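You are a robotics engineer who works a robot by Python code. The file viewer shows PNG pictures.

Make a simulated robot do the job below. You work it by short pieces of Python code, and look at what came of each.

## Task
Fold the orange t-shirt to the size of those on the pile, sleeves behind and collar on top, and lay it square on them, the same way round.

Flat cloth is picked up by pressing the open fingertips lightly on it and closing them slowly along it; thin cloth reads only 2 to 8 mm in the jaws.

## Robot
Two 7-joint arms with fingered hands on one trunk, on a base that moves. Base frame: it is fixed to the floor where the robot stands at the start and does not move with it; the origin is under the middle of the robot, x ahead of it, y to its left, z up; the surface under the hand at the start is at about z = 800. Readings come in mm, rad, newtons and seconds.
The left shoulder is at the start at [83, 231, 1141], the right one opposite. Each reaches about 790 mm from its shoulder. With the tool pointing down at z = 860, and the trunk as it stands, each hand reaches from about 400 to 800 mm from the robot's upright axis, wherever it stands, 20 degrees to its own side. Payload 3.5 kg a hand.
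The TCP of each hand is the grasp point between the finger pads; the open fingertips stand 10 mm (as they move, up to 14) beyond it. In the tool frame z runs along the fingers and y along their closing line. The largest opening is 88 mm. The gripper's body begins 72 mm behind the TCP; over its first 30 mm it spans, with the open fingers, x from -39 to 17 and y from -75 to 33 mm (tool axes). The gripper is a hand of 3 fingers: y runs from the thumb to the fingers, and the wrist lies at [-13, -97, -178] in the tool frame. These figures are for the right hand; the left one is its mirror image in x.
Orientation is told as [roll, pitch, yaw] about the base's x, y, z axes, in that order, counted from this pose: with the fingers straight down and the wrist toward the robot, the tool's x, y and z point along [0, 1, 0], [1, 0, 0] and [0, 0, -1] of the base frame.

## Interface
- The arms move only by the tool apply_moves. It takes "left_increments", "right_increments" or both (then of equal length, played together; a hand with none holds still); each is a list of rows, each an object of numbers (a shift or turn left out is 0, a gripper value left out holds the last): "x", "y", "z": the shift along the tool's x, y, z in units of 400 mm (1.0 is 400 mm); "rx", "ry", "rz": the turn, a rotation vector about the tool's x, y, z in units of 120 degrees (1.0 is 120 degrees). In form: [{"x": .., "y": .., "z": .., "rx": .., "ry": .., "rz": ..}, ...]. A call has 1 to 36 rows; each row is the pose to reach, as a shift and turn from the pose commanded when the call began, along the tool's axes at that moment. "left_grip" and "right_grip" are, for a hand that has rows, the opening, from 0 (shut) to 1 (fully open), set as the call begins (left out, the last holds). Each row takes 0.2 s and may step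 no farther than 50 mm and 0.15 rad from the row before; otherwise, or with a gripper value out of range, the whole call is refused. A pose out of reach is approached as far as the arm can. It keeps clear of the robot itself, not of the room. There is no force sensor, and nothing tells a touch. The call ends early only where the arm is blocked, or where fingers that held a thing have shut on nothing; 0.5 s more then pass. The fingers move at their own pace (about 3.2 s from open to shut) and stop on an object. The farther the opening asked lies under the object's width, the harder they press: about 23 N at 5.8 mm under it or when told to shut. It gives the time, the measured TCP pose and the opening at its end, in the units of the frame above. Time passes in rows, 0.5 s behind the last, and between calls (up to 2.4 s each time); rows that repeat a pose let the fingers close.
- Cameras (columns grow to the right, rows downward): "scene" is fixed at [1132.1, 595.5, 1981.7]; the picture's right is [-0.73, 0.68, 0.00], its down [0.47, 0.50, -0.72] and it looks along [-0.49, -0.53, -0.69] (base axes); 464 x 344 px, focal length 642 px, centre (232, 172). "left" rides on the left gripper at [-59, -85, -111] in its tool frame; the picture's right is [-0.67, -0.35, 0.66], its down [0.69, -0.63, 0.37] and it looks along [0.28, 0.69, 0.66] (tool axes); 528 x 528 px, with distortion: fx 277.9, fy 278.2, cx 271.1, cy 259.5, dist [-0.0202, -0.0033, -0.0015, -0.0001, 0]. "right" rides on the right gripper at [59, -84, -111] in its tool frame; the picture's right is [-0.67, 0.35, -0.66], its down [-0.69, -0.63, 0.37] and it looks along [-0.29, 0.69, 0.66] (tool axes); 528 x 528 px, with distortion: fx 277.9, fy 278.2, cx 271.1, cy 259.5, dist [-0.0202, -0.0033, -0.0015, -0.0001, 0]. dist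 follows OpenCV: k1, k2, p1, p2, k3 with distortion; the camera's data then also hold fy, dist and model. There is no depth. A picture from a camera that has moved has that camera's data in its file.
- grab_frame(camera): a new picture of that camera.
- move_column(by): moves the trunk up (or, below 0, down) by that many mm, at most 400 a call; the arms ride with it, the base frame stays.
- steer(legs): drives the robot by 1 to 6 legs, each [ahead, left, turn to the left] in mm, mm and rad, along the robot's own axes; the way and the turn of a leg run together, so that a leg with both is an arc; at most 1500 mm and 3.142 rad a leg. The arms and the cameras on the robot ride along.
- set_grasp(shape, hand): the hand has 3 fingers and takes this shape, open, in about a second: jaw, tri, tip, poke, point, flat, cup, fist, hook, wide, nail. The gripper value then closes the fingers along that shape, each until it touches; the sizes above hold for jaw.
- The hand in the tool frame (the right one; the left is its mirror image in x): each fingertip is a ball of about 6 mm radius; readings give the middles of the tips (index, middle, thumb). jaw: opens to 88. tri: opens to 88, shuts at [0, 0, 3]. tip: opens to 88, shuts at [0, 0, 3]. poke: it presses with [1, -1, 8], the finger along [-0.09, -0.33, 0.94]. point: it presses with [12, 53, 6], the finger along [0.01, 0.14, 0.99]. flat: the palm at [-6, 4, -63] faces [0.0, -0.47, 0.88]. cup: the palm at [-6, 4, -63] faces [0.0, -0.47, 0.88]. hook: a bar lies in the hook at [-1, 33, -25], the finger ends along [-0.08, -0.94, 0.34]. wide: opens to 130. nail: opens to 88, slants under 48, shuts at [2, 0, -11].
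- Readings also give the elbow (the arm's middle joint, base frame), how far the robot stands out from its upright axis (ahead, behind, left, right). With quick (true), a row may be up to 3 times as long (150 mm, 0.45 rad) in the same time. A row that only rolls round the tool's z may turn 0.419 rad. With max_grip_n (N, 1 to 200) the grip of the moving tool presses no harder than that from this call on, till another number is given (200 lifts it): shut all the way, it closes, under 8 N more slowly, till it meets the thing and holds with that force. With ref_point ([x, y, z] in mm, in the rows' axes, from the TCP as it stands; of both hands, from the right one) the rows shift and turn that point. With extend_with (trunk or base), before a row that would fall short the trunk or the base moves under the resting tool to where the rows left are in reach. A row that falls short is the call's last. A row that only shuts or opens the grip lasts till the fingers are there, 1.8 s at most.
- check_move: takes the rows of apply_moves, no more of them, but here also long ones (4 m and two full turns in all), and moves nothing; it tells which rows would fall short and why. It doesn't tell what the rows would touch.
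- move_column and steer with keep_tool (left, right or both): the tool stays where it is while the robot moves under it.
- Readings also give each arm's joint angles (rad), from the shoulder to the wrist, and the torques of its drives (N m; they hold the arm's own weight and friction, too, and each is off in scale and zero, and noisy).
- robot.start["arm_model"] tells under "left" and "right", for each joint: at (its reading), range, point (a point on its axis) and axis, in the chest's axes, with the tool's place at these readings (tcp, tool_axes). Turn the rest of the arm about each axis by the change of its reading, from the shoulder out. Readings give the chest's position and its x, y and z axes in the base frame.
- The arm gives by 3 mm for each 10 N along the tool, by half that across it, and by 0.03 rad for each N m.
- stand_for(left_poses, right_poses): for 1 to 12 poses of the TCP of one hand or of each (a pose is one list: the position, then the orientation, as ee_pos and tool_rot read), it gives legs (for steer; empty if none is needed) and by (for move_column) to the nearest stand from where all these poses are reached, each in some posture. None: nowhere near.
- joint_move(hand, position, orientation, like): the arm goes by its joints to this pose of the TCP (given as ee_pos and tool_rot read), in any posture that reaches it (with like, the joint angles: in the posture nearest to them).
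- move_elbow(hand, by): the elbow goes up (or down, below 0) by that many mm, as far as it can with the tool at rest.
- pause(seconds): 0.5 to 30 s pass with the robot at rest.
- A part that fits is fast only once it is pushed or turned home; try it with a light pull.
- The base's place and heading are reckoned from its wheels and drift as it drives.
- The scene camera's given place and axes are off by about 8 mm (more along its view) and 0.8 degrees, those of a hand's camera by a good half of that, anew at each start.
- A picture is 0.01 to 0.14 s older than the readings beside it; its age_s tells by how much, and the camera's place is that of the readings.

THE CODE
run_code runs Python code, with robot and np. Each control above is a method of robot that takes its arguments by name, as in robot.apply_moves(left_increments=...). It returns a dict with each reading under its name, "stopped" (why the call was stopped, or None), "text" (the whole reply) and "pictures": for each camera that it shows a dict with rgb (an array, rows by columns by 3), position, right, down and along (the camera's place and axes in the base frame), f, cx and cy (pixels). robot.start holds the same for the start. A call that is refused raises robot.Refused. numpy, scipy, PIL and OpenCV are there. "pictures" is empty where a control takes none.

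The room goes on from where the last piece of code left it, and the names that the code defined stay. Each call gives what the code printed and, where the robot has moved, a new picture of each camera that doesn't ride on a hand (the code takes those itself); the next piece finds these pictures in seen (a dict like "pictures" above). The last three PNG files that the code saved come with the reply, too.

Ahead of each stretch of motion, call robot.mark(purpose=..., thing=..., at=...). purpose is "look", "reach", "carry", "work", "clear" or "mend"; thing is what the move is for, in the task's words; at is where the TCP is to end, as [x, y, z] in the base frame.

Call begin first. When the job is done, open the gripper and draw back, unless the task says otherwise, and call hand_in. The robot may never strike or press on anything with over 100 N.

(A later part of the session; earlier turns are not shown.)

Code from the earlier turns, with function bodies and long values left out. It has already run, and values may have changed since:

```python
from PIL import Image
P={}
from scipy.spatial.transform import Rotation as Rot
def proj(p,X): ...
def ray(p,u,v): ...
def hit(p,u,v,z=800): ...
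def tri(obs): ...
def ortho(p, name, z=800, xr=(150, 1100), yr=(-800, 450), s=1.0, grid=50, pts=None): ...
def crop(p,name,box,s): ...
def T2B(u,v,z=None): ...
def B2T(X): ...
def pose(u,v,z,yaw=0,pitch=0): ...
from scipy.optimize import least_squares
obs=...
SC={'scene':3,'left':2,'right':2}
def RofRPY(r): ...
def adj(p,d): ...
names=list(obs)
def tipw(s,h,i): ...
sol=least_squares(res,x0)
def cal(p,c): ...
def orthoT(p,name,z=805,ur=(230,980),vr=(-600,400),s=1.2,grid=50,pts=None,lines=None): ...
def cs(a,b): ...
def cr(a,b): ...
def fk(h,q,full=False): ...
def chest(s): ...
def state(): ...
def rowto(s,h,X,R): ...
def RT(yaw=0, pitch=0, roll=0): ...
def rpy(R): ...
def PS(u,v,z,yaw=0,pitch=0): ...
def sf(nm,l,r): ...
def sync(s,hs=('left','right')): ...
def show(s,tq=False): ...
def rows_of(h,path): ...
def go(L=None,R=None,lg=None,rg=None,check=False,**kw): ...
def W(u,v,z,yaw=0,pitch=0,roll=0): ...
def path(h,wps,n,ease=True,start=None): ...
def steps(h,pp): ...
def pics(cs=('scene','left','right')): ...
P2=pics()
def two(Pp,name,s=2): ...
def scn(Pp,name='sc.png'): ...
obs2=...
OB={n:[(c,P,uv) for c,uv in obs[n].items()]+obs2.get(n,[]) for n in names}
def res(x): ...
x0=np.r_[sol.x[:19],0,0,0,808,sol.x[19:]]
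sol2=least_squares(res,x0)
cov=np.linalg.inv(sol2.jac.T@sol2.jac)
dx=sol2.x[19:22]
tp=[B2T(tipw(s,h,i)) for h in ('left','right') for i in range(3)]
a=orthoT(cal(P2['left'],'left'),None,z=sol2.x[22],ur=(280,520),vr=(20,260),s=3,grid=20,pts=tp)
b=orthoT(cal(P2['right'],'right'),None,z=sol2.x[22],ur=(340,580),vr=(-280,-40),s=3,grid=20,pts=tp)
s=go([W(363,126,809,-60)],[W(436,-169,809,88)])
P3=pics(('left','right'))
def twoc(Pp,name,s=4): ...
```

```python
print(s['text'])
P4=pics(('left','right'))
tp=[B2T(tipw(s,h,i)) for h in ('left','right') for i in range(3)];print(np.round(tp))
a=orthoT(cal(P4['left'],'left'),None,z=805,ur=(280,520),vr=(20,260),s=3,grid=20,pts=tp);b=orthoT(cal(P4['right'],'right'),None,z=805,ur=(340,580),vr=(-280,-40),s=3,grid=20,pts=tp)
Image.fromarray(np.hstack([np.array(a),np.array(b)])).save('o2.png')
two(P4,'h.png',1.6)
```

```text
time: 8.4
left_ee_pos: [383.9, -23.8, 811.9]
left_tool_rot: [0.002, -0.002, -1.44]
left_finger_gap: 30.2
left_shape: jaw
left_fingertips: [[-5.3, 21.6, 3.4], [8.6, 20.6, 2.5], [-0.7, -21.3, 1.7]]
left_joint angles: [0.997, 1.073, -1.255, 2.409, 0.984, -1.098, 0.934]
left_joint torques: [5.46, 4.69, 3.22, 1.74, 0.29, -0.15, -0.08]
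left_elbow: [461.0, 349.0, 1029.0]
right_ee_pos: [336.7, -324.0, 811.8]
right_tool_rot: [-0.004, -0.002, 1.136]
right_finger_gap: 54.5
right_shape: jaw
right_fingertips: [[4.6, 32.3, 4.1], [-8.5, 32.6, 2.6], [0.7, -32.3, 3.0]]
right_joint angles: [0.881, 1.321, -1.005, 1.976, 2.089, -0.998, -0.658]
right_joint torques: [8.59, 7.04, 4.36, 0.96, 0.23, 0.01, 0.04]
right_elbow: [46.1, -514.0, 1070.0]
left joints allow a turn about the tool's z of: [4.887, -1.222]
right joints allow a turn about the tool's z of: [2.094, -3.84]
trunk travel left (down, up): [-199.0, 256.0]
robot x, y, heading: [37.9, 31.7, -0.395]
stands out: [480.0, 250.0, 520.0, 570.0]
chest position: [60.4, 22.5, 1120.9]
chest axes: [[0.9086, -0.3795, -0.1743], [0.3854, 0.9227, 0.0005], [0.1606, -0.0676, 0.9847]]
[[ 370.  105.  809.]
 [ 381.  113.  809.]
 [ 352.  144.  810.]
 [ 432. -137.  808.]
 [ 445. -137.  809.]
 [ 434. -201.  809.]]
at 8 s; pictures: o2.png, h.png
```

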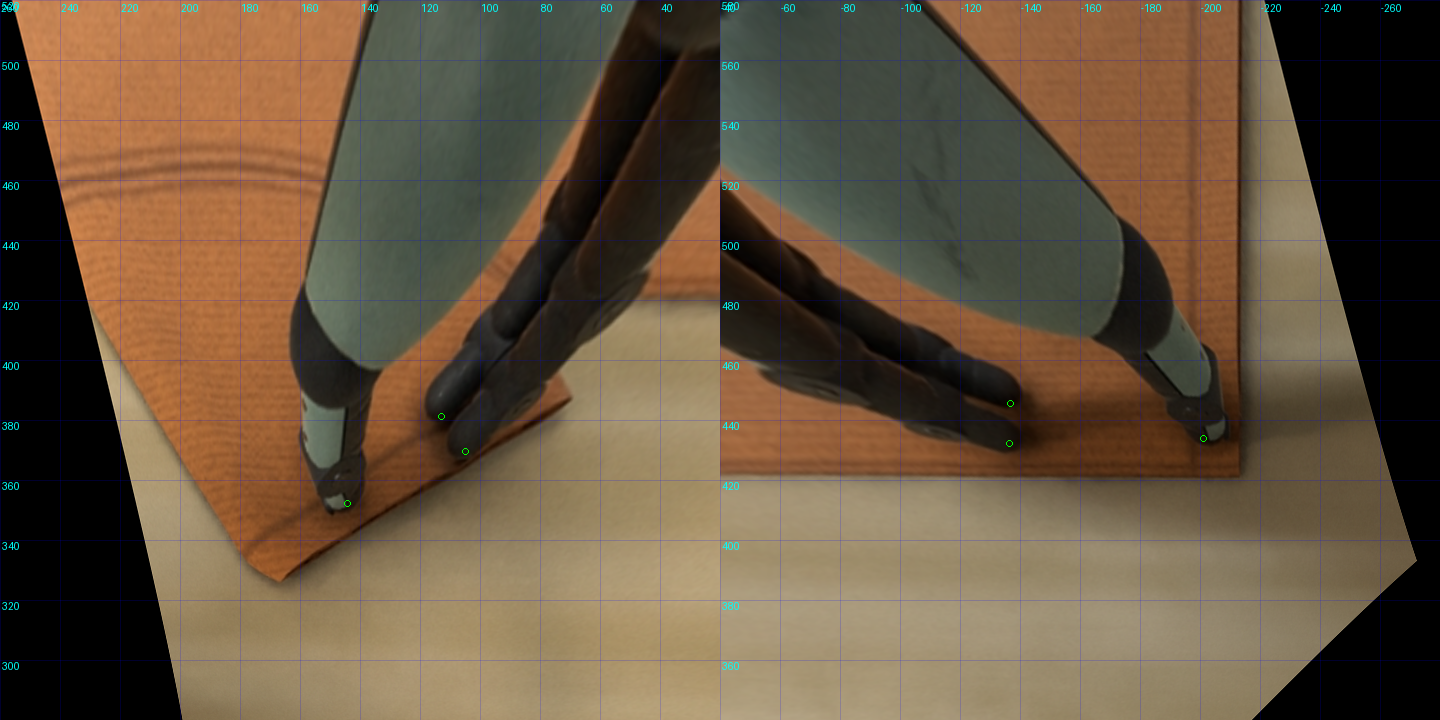

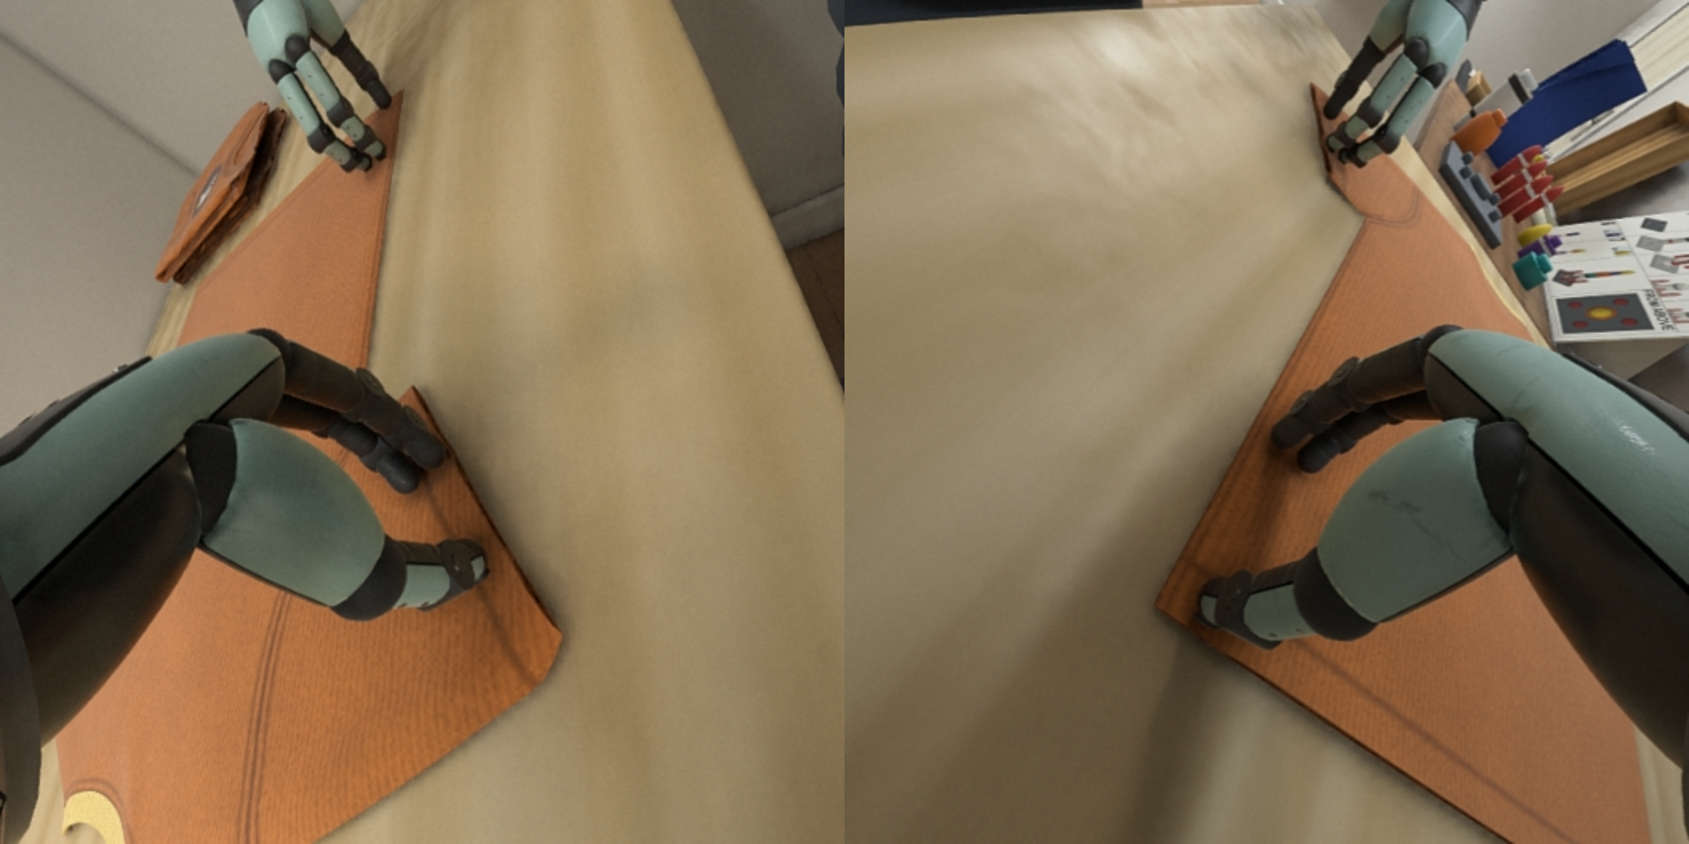

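```python
robot.mark(purpose='reach',thing='orange t-shirt, pinch near cuff and near hem corner',at=list(T2B(363,126,808)))
s=go([W(363,126,807.5,-60)]*10,[W(436,-169,807.5,88)]*10,lg=0,rg=0);show(s,True)
P3=pics(('left','right'));twoc(P3,'h.png');two(P3,'h2.png',1.6)
```

```text
t 11.0 stopped None
left T [363.3 125.7 810.7] rpy [  0.   -0.1 -59.8] err [ 0.3 -0.3  3.2] gap 4.5 elbow [ 291.  500. 1028.] q [0.995, 1.07, -1.257, 2.405, 0.983, -1.094, 0.93]
   tq [4.94, 4.71, 3.02, 1.71, 0.23, -0.4, -0.1] tips [[-3.6, 7.0, 2.8], [9.1, 6.0, 2.2], [1.6, -1.6, 0.9]]
right T [ 435.6 -169.   811.2] rpy [-0.3  0.  87.8] err [-0.4 -0.   3.7] gap 2.4 elbow [ 241. -456. 1069.] q [0.881, 1.319, -1.007, 1.974, 2.087, -0.998, -0.658]
   tq [7.04, 6.91, 3.51, 0.94, 0.03, 0.17, 0.0] tips [[4.2, 1.7, 2.9], [-9.4, 3.8, 2.9], [-1.3, -12.3, 2.0]]
base [22.7 43.9] 0.1 chest [  46.   44. 1121.] 10.0 out [480.0, 250.0, 520.0, 570.0] [-199.0, 256.0]
at 12 s; pictures: scene, h.png, h2.png
```

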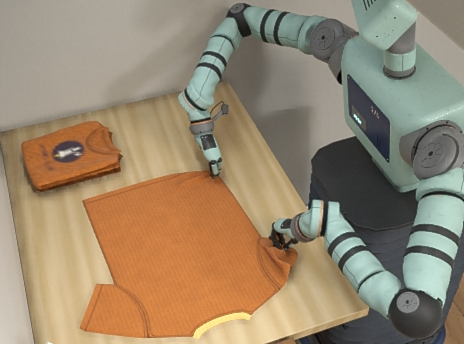

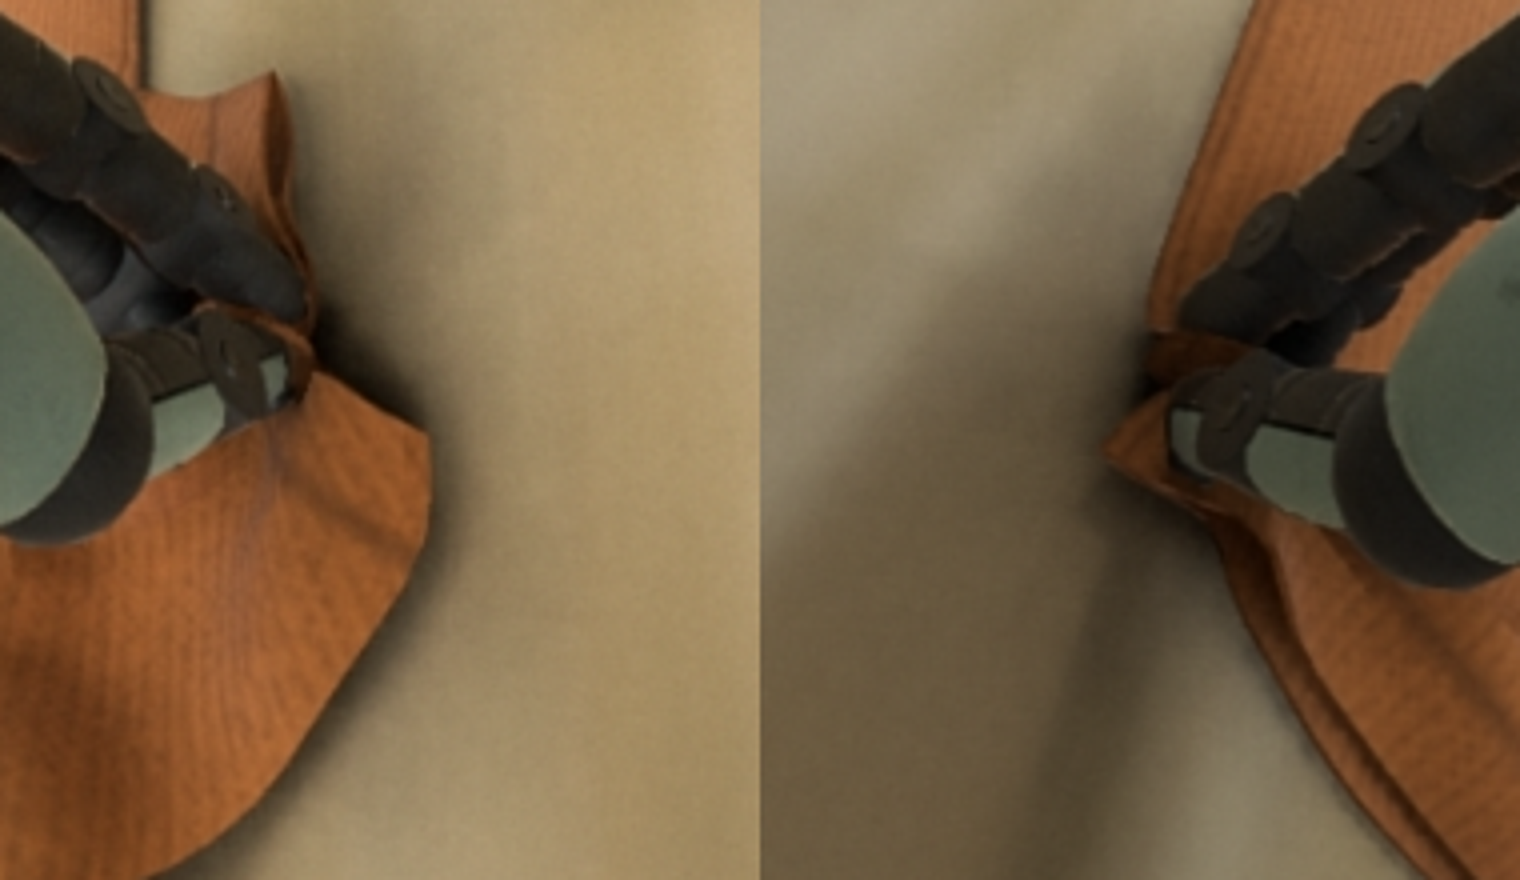

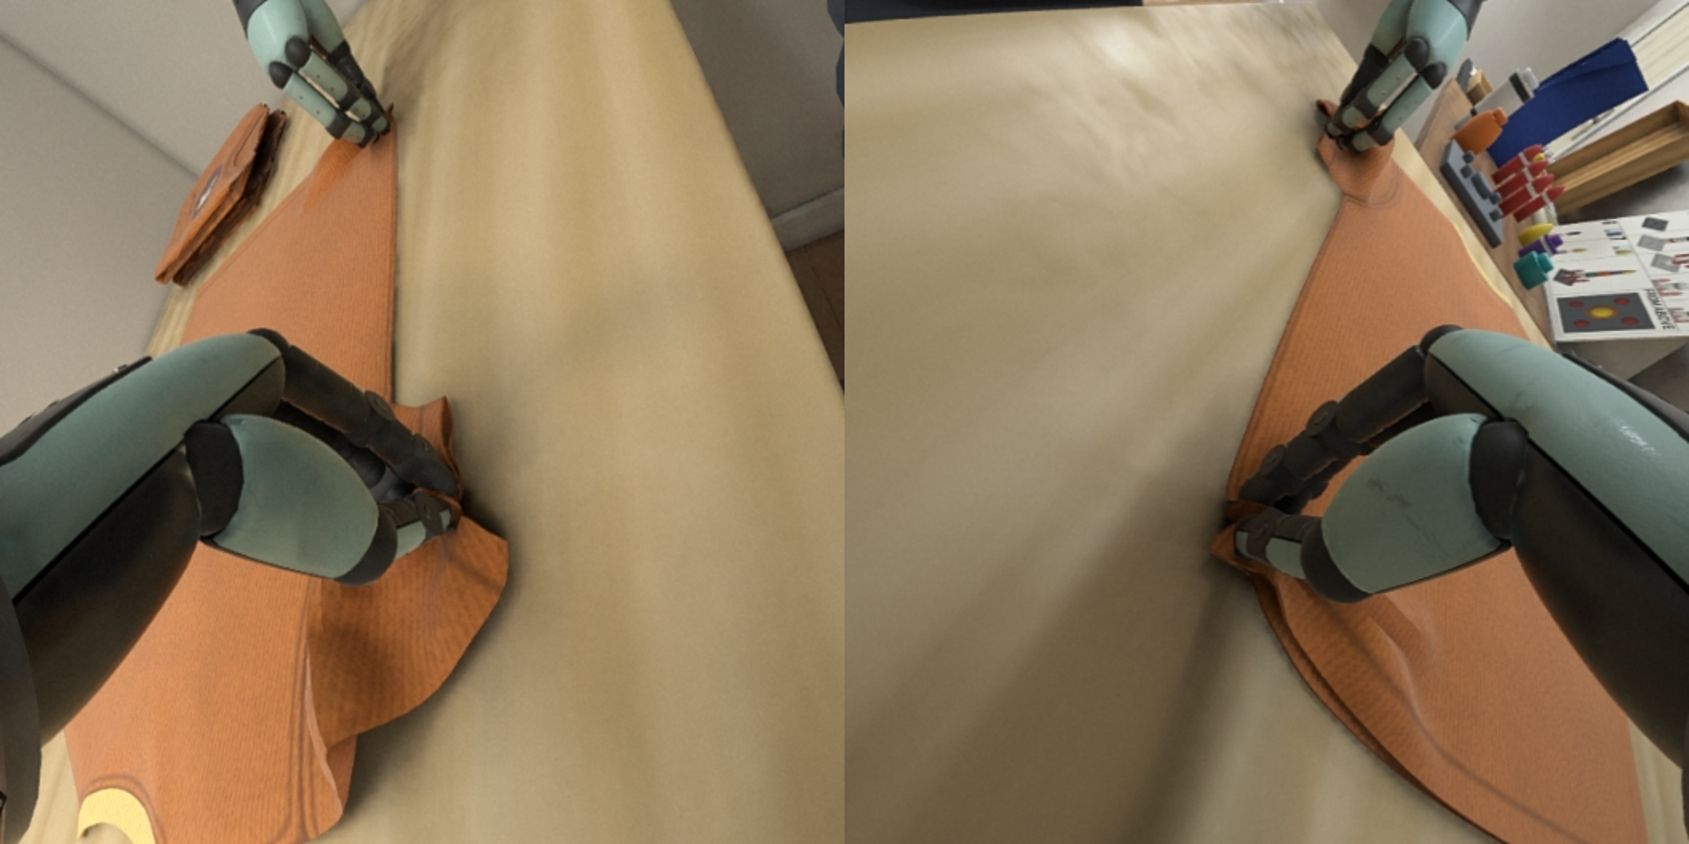

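```python
Pc=pics()
orthoT(cal(Pc['scene'],'scene'),'o1.png',ur=(280,950),vr=(-320,360),s=1.6)
orthoT(cal(P['scene'],'scene'),'o0.png',ur=(280,950),vr=(-320,360),s=1.6)
```

```text
at 15 s; pictures: o1.png, o0.png
```

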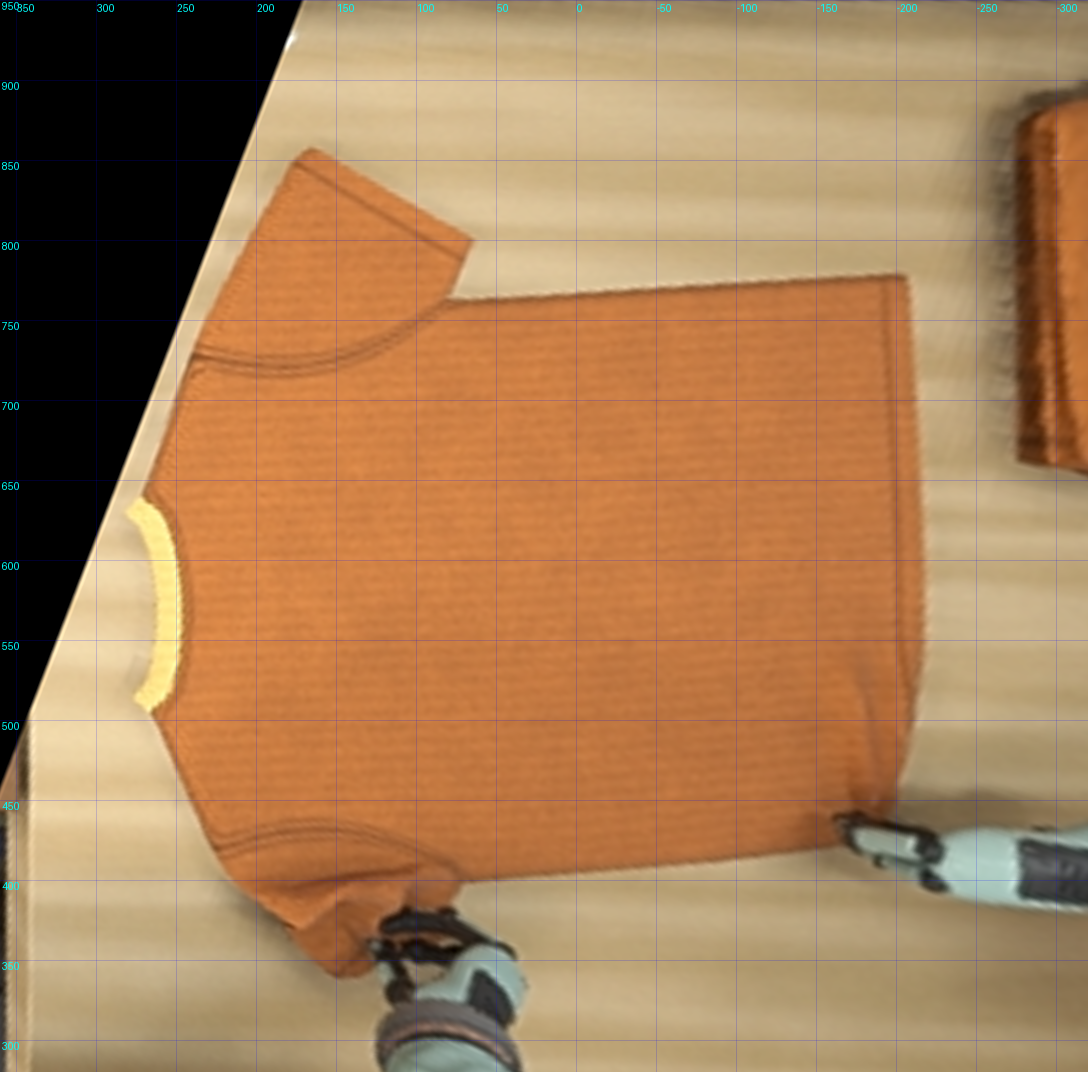

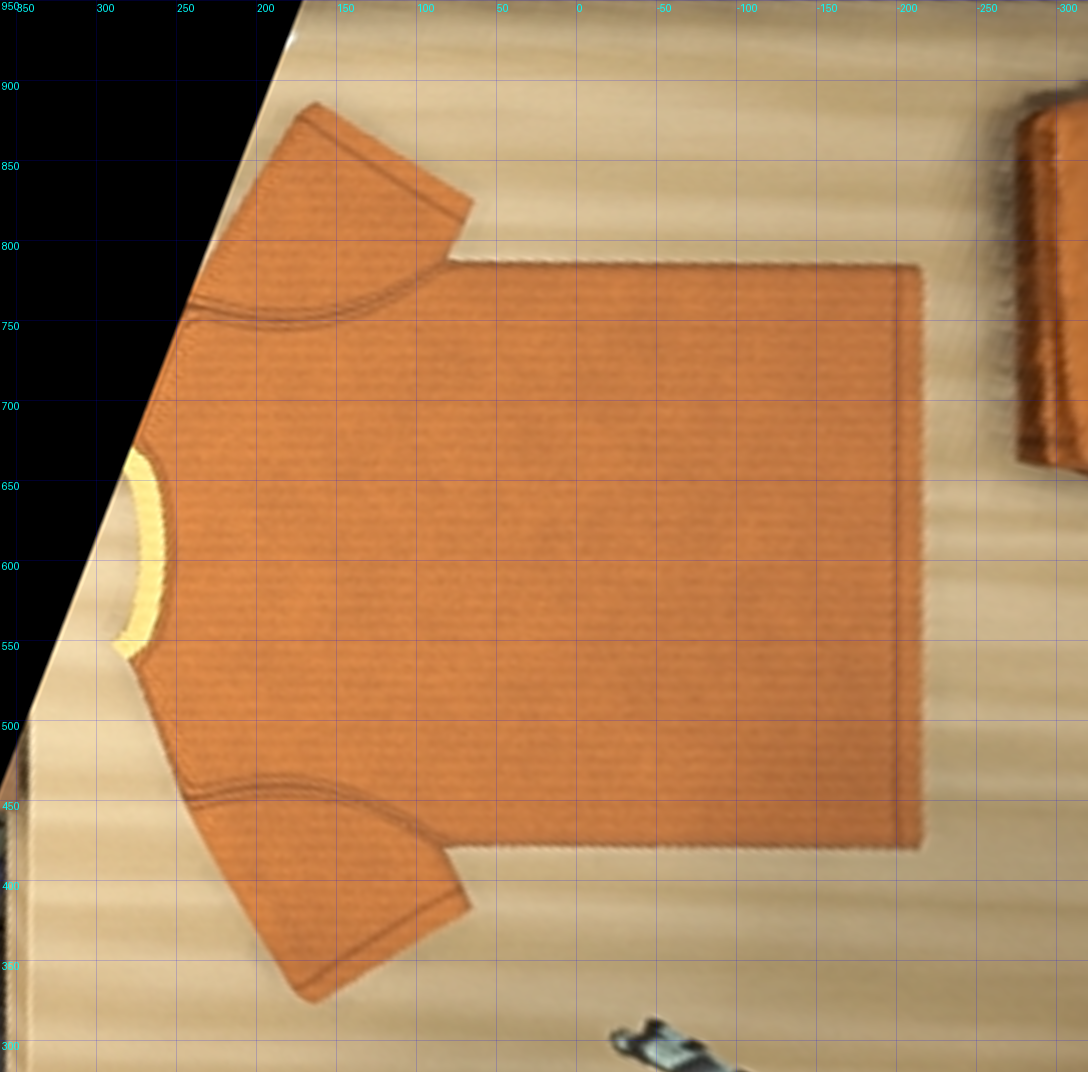

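```python
robot.mark(purpose='work',thing='orange t-shirt, fold near side and sleeve over the back',at=list(T2B(600,122,822)))
n=16
def arc(h,p0,p1,H,y0,y1,n,pitch0=0,pitch1=0,e=1.0):
    out=[]
    for k in range(1,n+1):
        t=k/n; t=0.5*t+0.5*t*t*(3-2*t)
        c=(1-np.cos(np.pi*t))/2; c=e*c+(1-e)*t
        q=np.array(p0,float)*(1-c)+np.array(p1,float)*c; q[2]+=H*np.sin(np.pi*t)
        out.append(W(*q,y0+(y1-y0)*c,pitch0+(pitch1-pitch0)*c))
    return out
pl=arc('left',(363,126,810),(590,122,838),92,-60,-98,n,e=0.8)
pr=arc('right',(436,-169,810),(537,-169,830),42,88,92,n,e=0.8)
print(steps('left',pl),steps('right',pr))
s=go(pl,pr);show(s)
Pc=pics()
orthoT(cal(Pc['scene'],'scene'),'o1.png',ur=(280,950),vr=(-320,360),s=1.6);two(Pc,'h2.png',1.6);scn(Pc)
```

```text
(np.float64(26.2), 0.075) (np.float64(12.0), 0.008)
t 18.7 stopped None
left T [590.  122.6 839.4] rpy [  0.1   0.1 -98.1] err [-0.   0.6  1.4] gap 0.6 elbow [ 380.  383. 1049.] q [1.325, 0.686, -1.093, 1.171, 2.286, -1.384, -0.742]
right T [ 537.  -168.7  831.5] rpy [ 0.1  0.  91.9] err [0.  0.3 1.5] gap 0.0 elbow [ 304. -408. 1055.] q [1.079, 1.089, -0.991, 1.522, 2.316, -1.319, -0.778]
base [22.7 43.9] 0.1 chest [  49.   44. 1121.] 10.1 out [650.0, 250.0, 410.0, 520.0] [-199.0, 256.0]
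at 19 s; pictures: scene, o1.png, h2.png, sc.png
```

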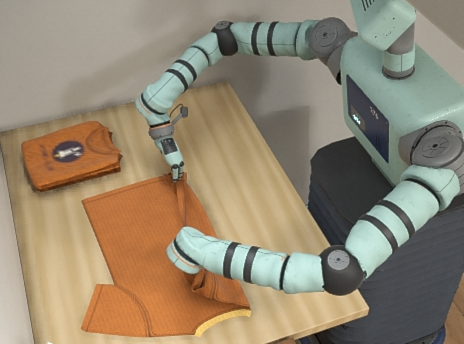

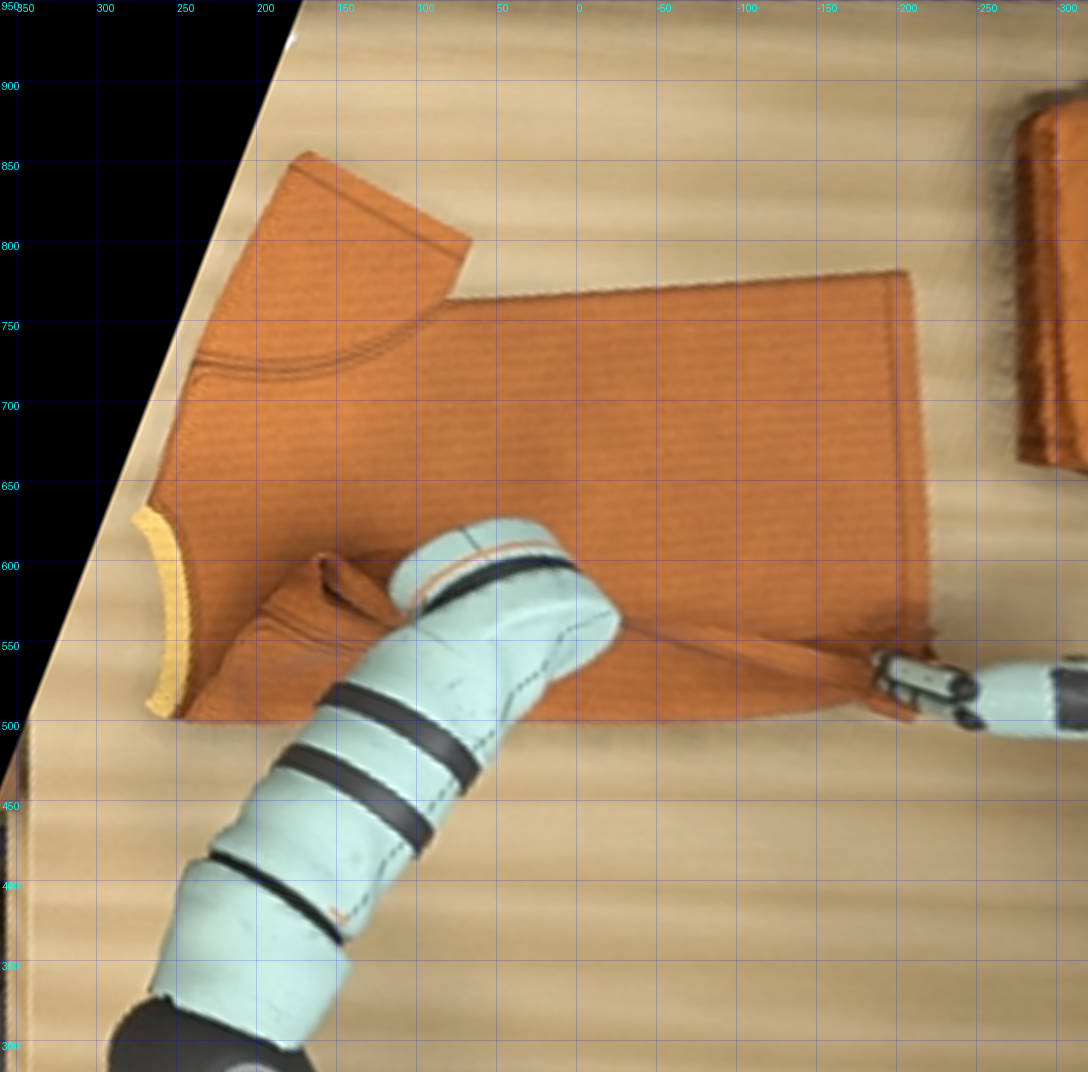

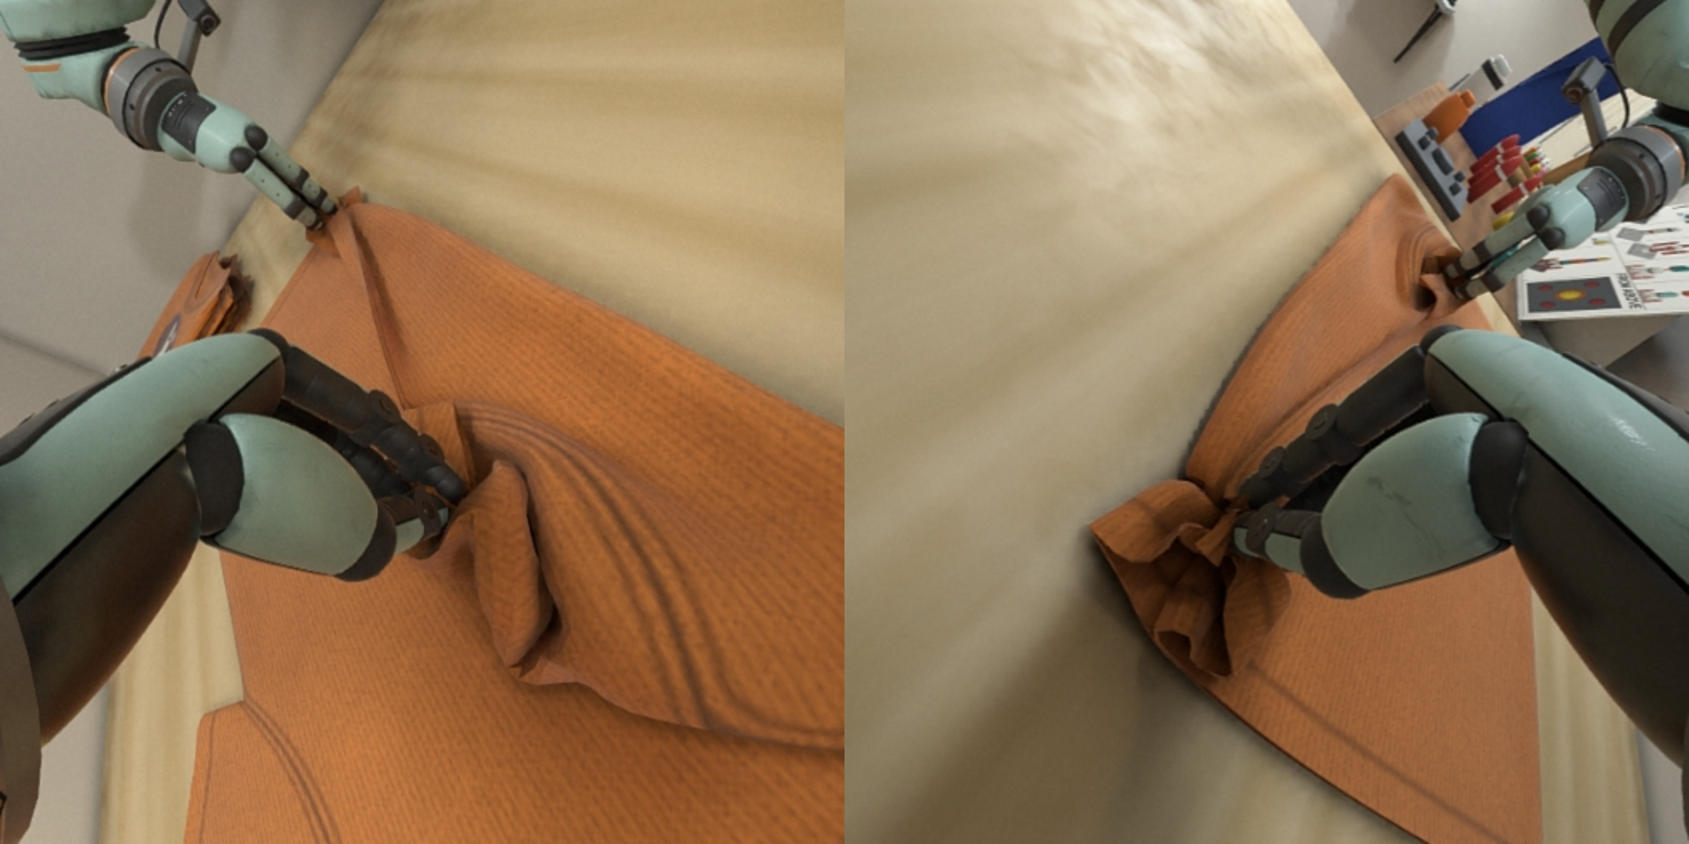

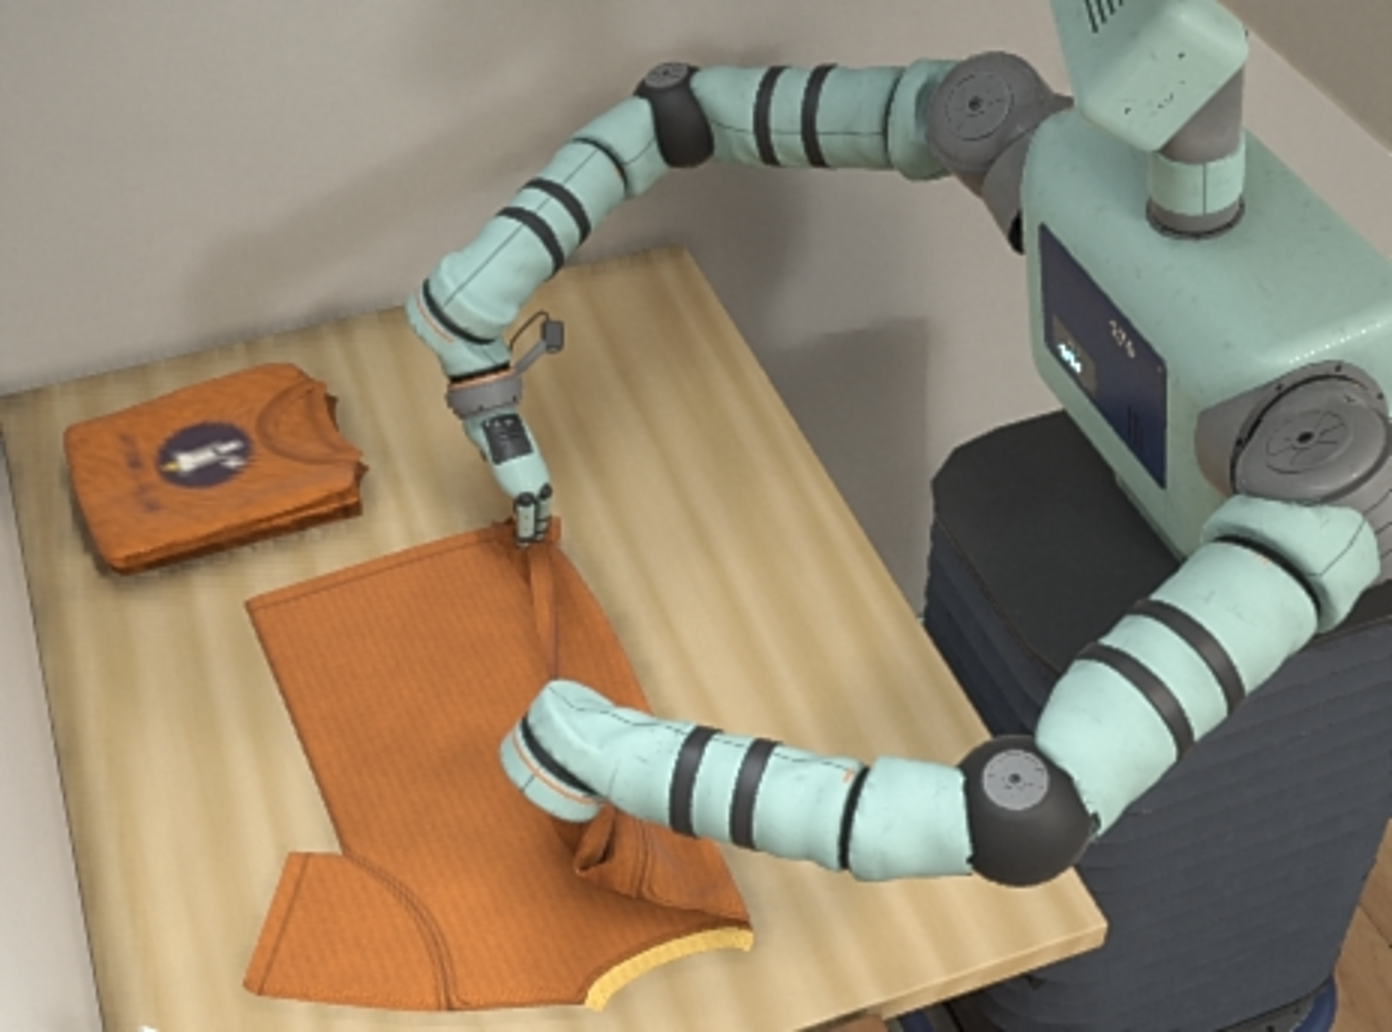

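```python
Pd=pics()
tp=[B2T(tipw(s,h,i)) for h in ('left','right') for i in range(3)];print(np.round(tp))
a=orthoT(cal(Pd['left'],'left'),None,z=810,ur=(440,720),vr=(-20,300),s=2.5,grid=20,pts=tp);b=orthoT(cal(Pd['right'],'right'),None,z=810,ur=(440,720),vr=(-280,0),s=2.5,grid=20,pts=tp)
Image.fromarray(np.hstack([np.array(a),np.array(b)])).save('o2.png')
crop(Pd['left'],'l.png',(180,100,528,500),3);crop(Pd['right'],'r.png',(120,90,440,460),3)
```

```text
[[ 584.  120.  838.]
 [ 600.  115.  836.]
 [ 592.  123.  840.]
 [ 532. -167.  829.]
 [ 548. -169.  829.]
 [ 537. -180.  828.]]
at 19 s; pictures: o2.png, l.png, r.png
```

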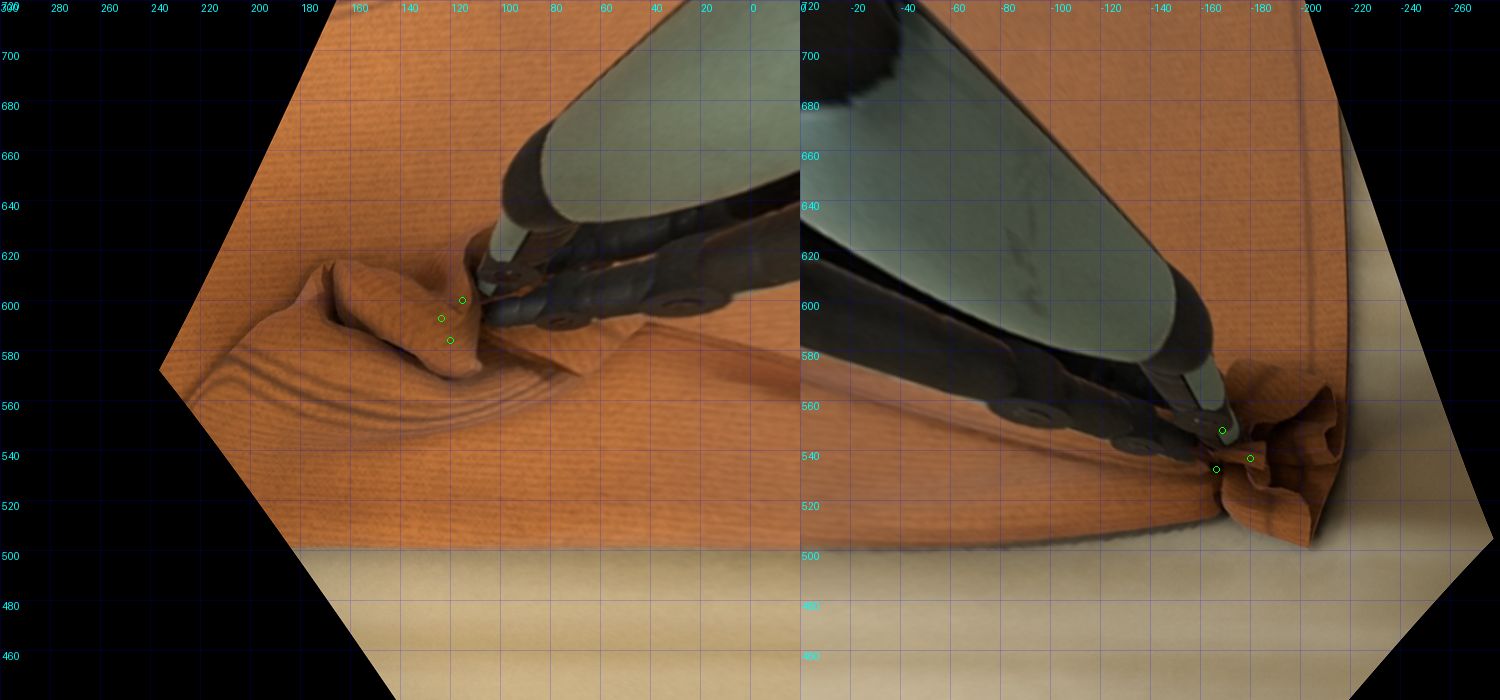

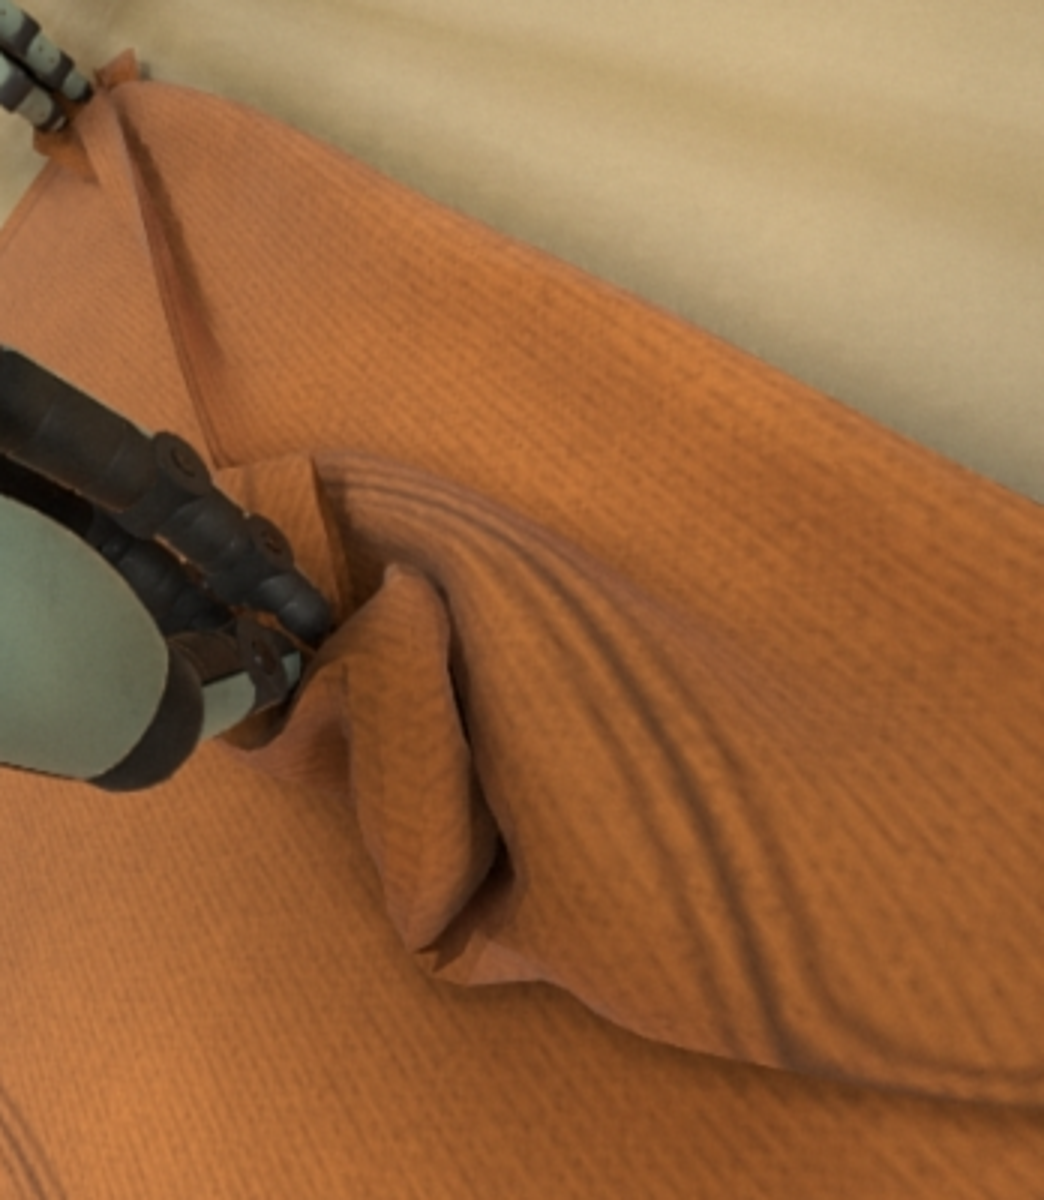

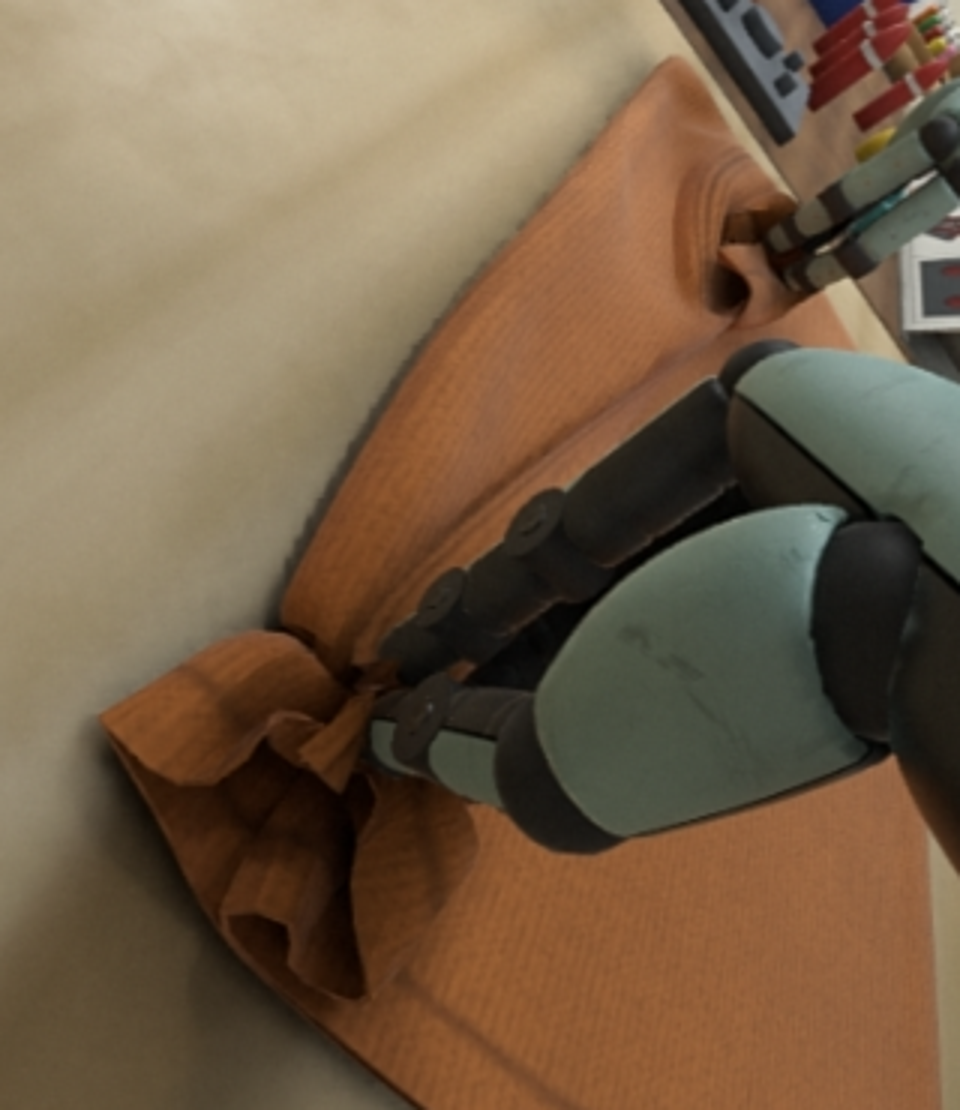

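```python
robot.mark(purpose='work',thing='orange t-shirt, ease the near fold to its line',at=list(T2B(548,122,828)))
n=9
pl=path('left',[W(570,122,868,-98),W(535,122,875,-98),W(535,122,850,-98),W(548,122,830,-98)],n)
pr=path('right',[W(531,-169,820,92)],n)
print(steps('left',pl))
s=go(pl,pr);show(s)
def look(z=805,hand=True):
    global Pc
    Pc=pics()
    orthoT(cal(Pc['scene'],'scene'),'o1.png',z=z,ur=(330,950),vr=(-320,360),s=1.6)
    if hand: two(Pc,'h2.png',1.6)
look()
```

```text
(np.float64(18.9), 0.0)
t 21.0 stopped None
left T [548.3 122.4 831.2] rpy [  0.    0.1 -98.1] err [0.3 0.4 1.2] gap 0.4 elbow [ 363.  414. 1041.] q [1.25, 0.777, -1.091, 1.415, 2.192, -1.295, -0.642]
right T [ 531.2 -168.2  821.5] rpy [ 0.1  0.  91.9] err [0.2 0.8 1.5] gap 0.0 elbow [ 300. -410. 1050.] q [1.054, 1.089, -0.991, 1.538, 2.293, -1.297, -0.787]
base [22.7 43.9] 0.1 chest [  49.   44. 1121.] 10.1 out [610.0, 250.0, 440.0, 520.0] [-199.0, 256.0]
at 21 s; pictures: scene, o1.png, h2.png
```

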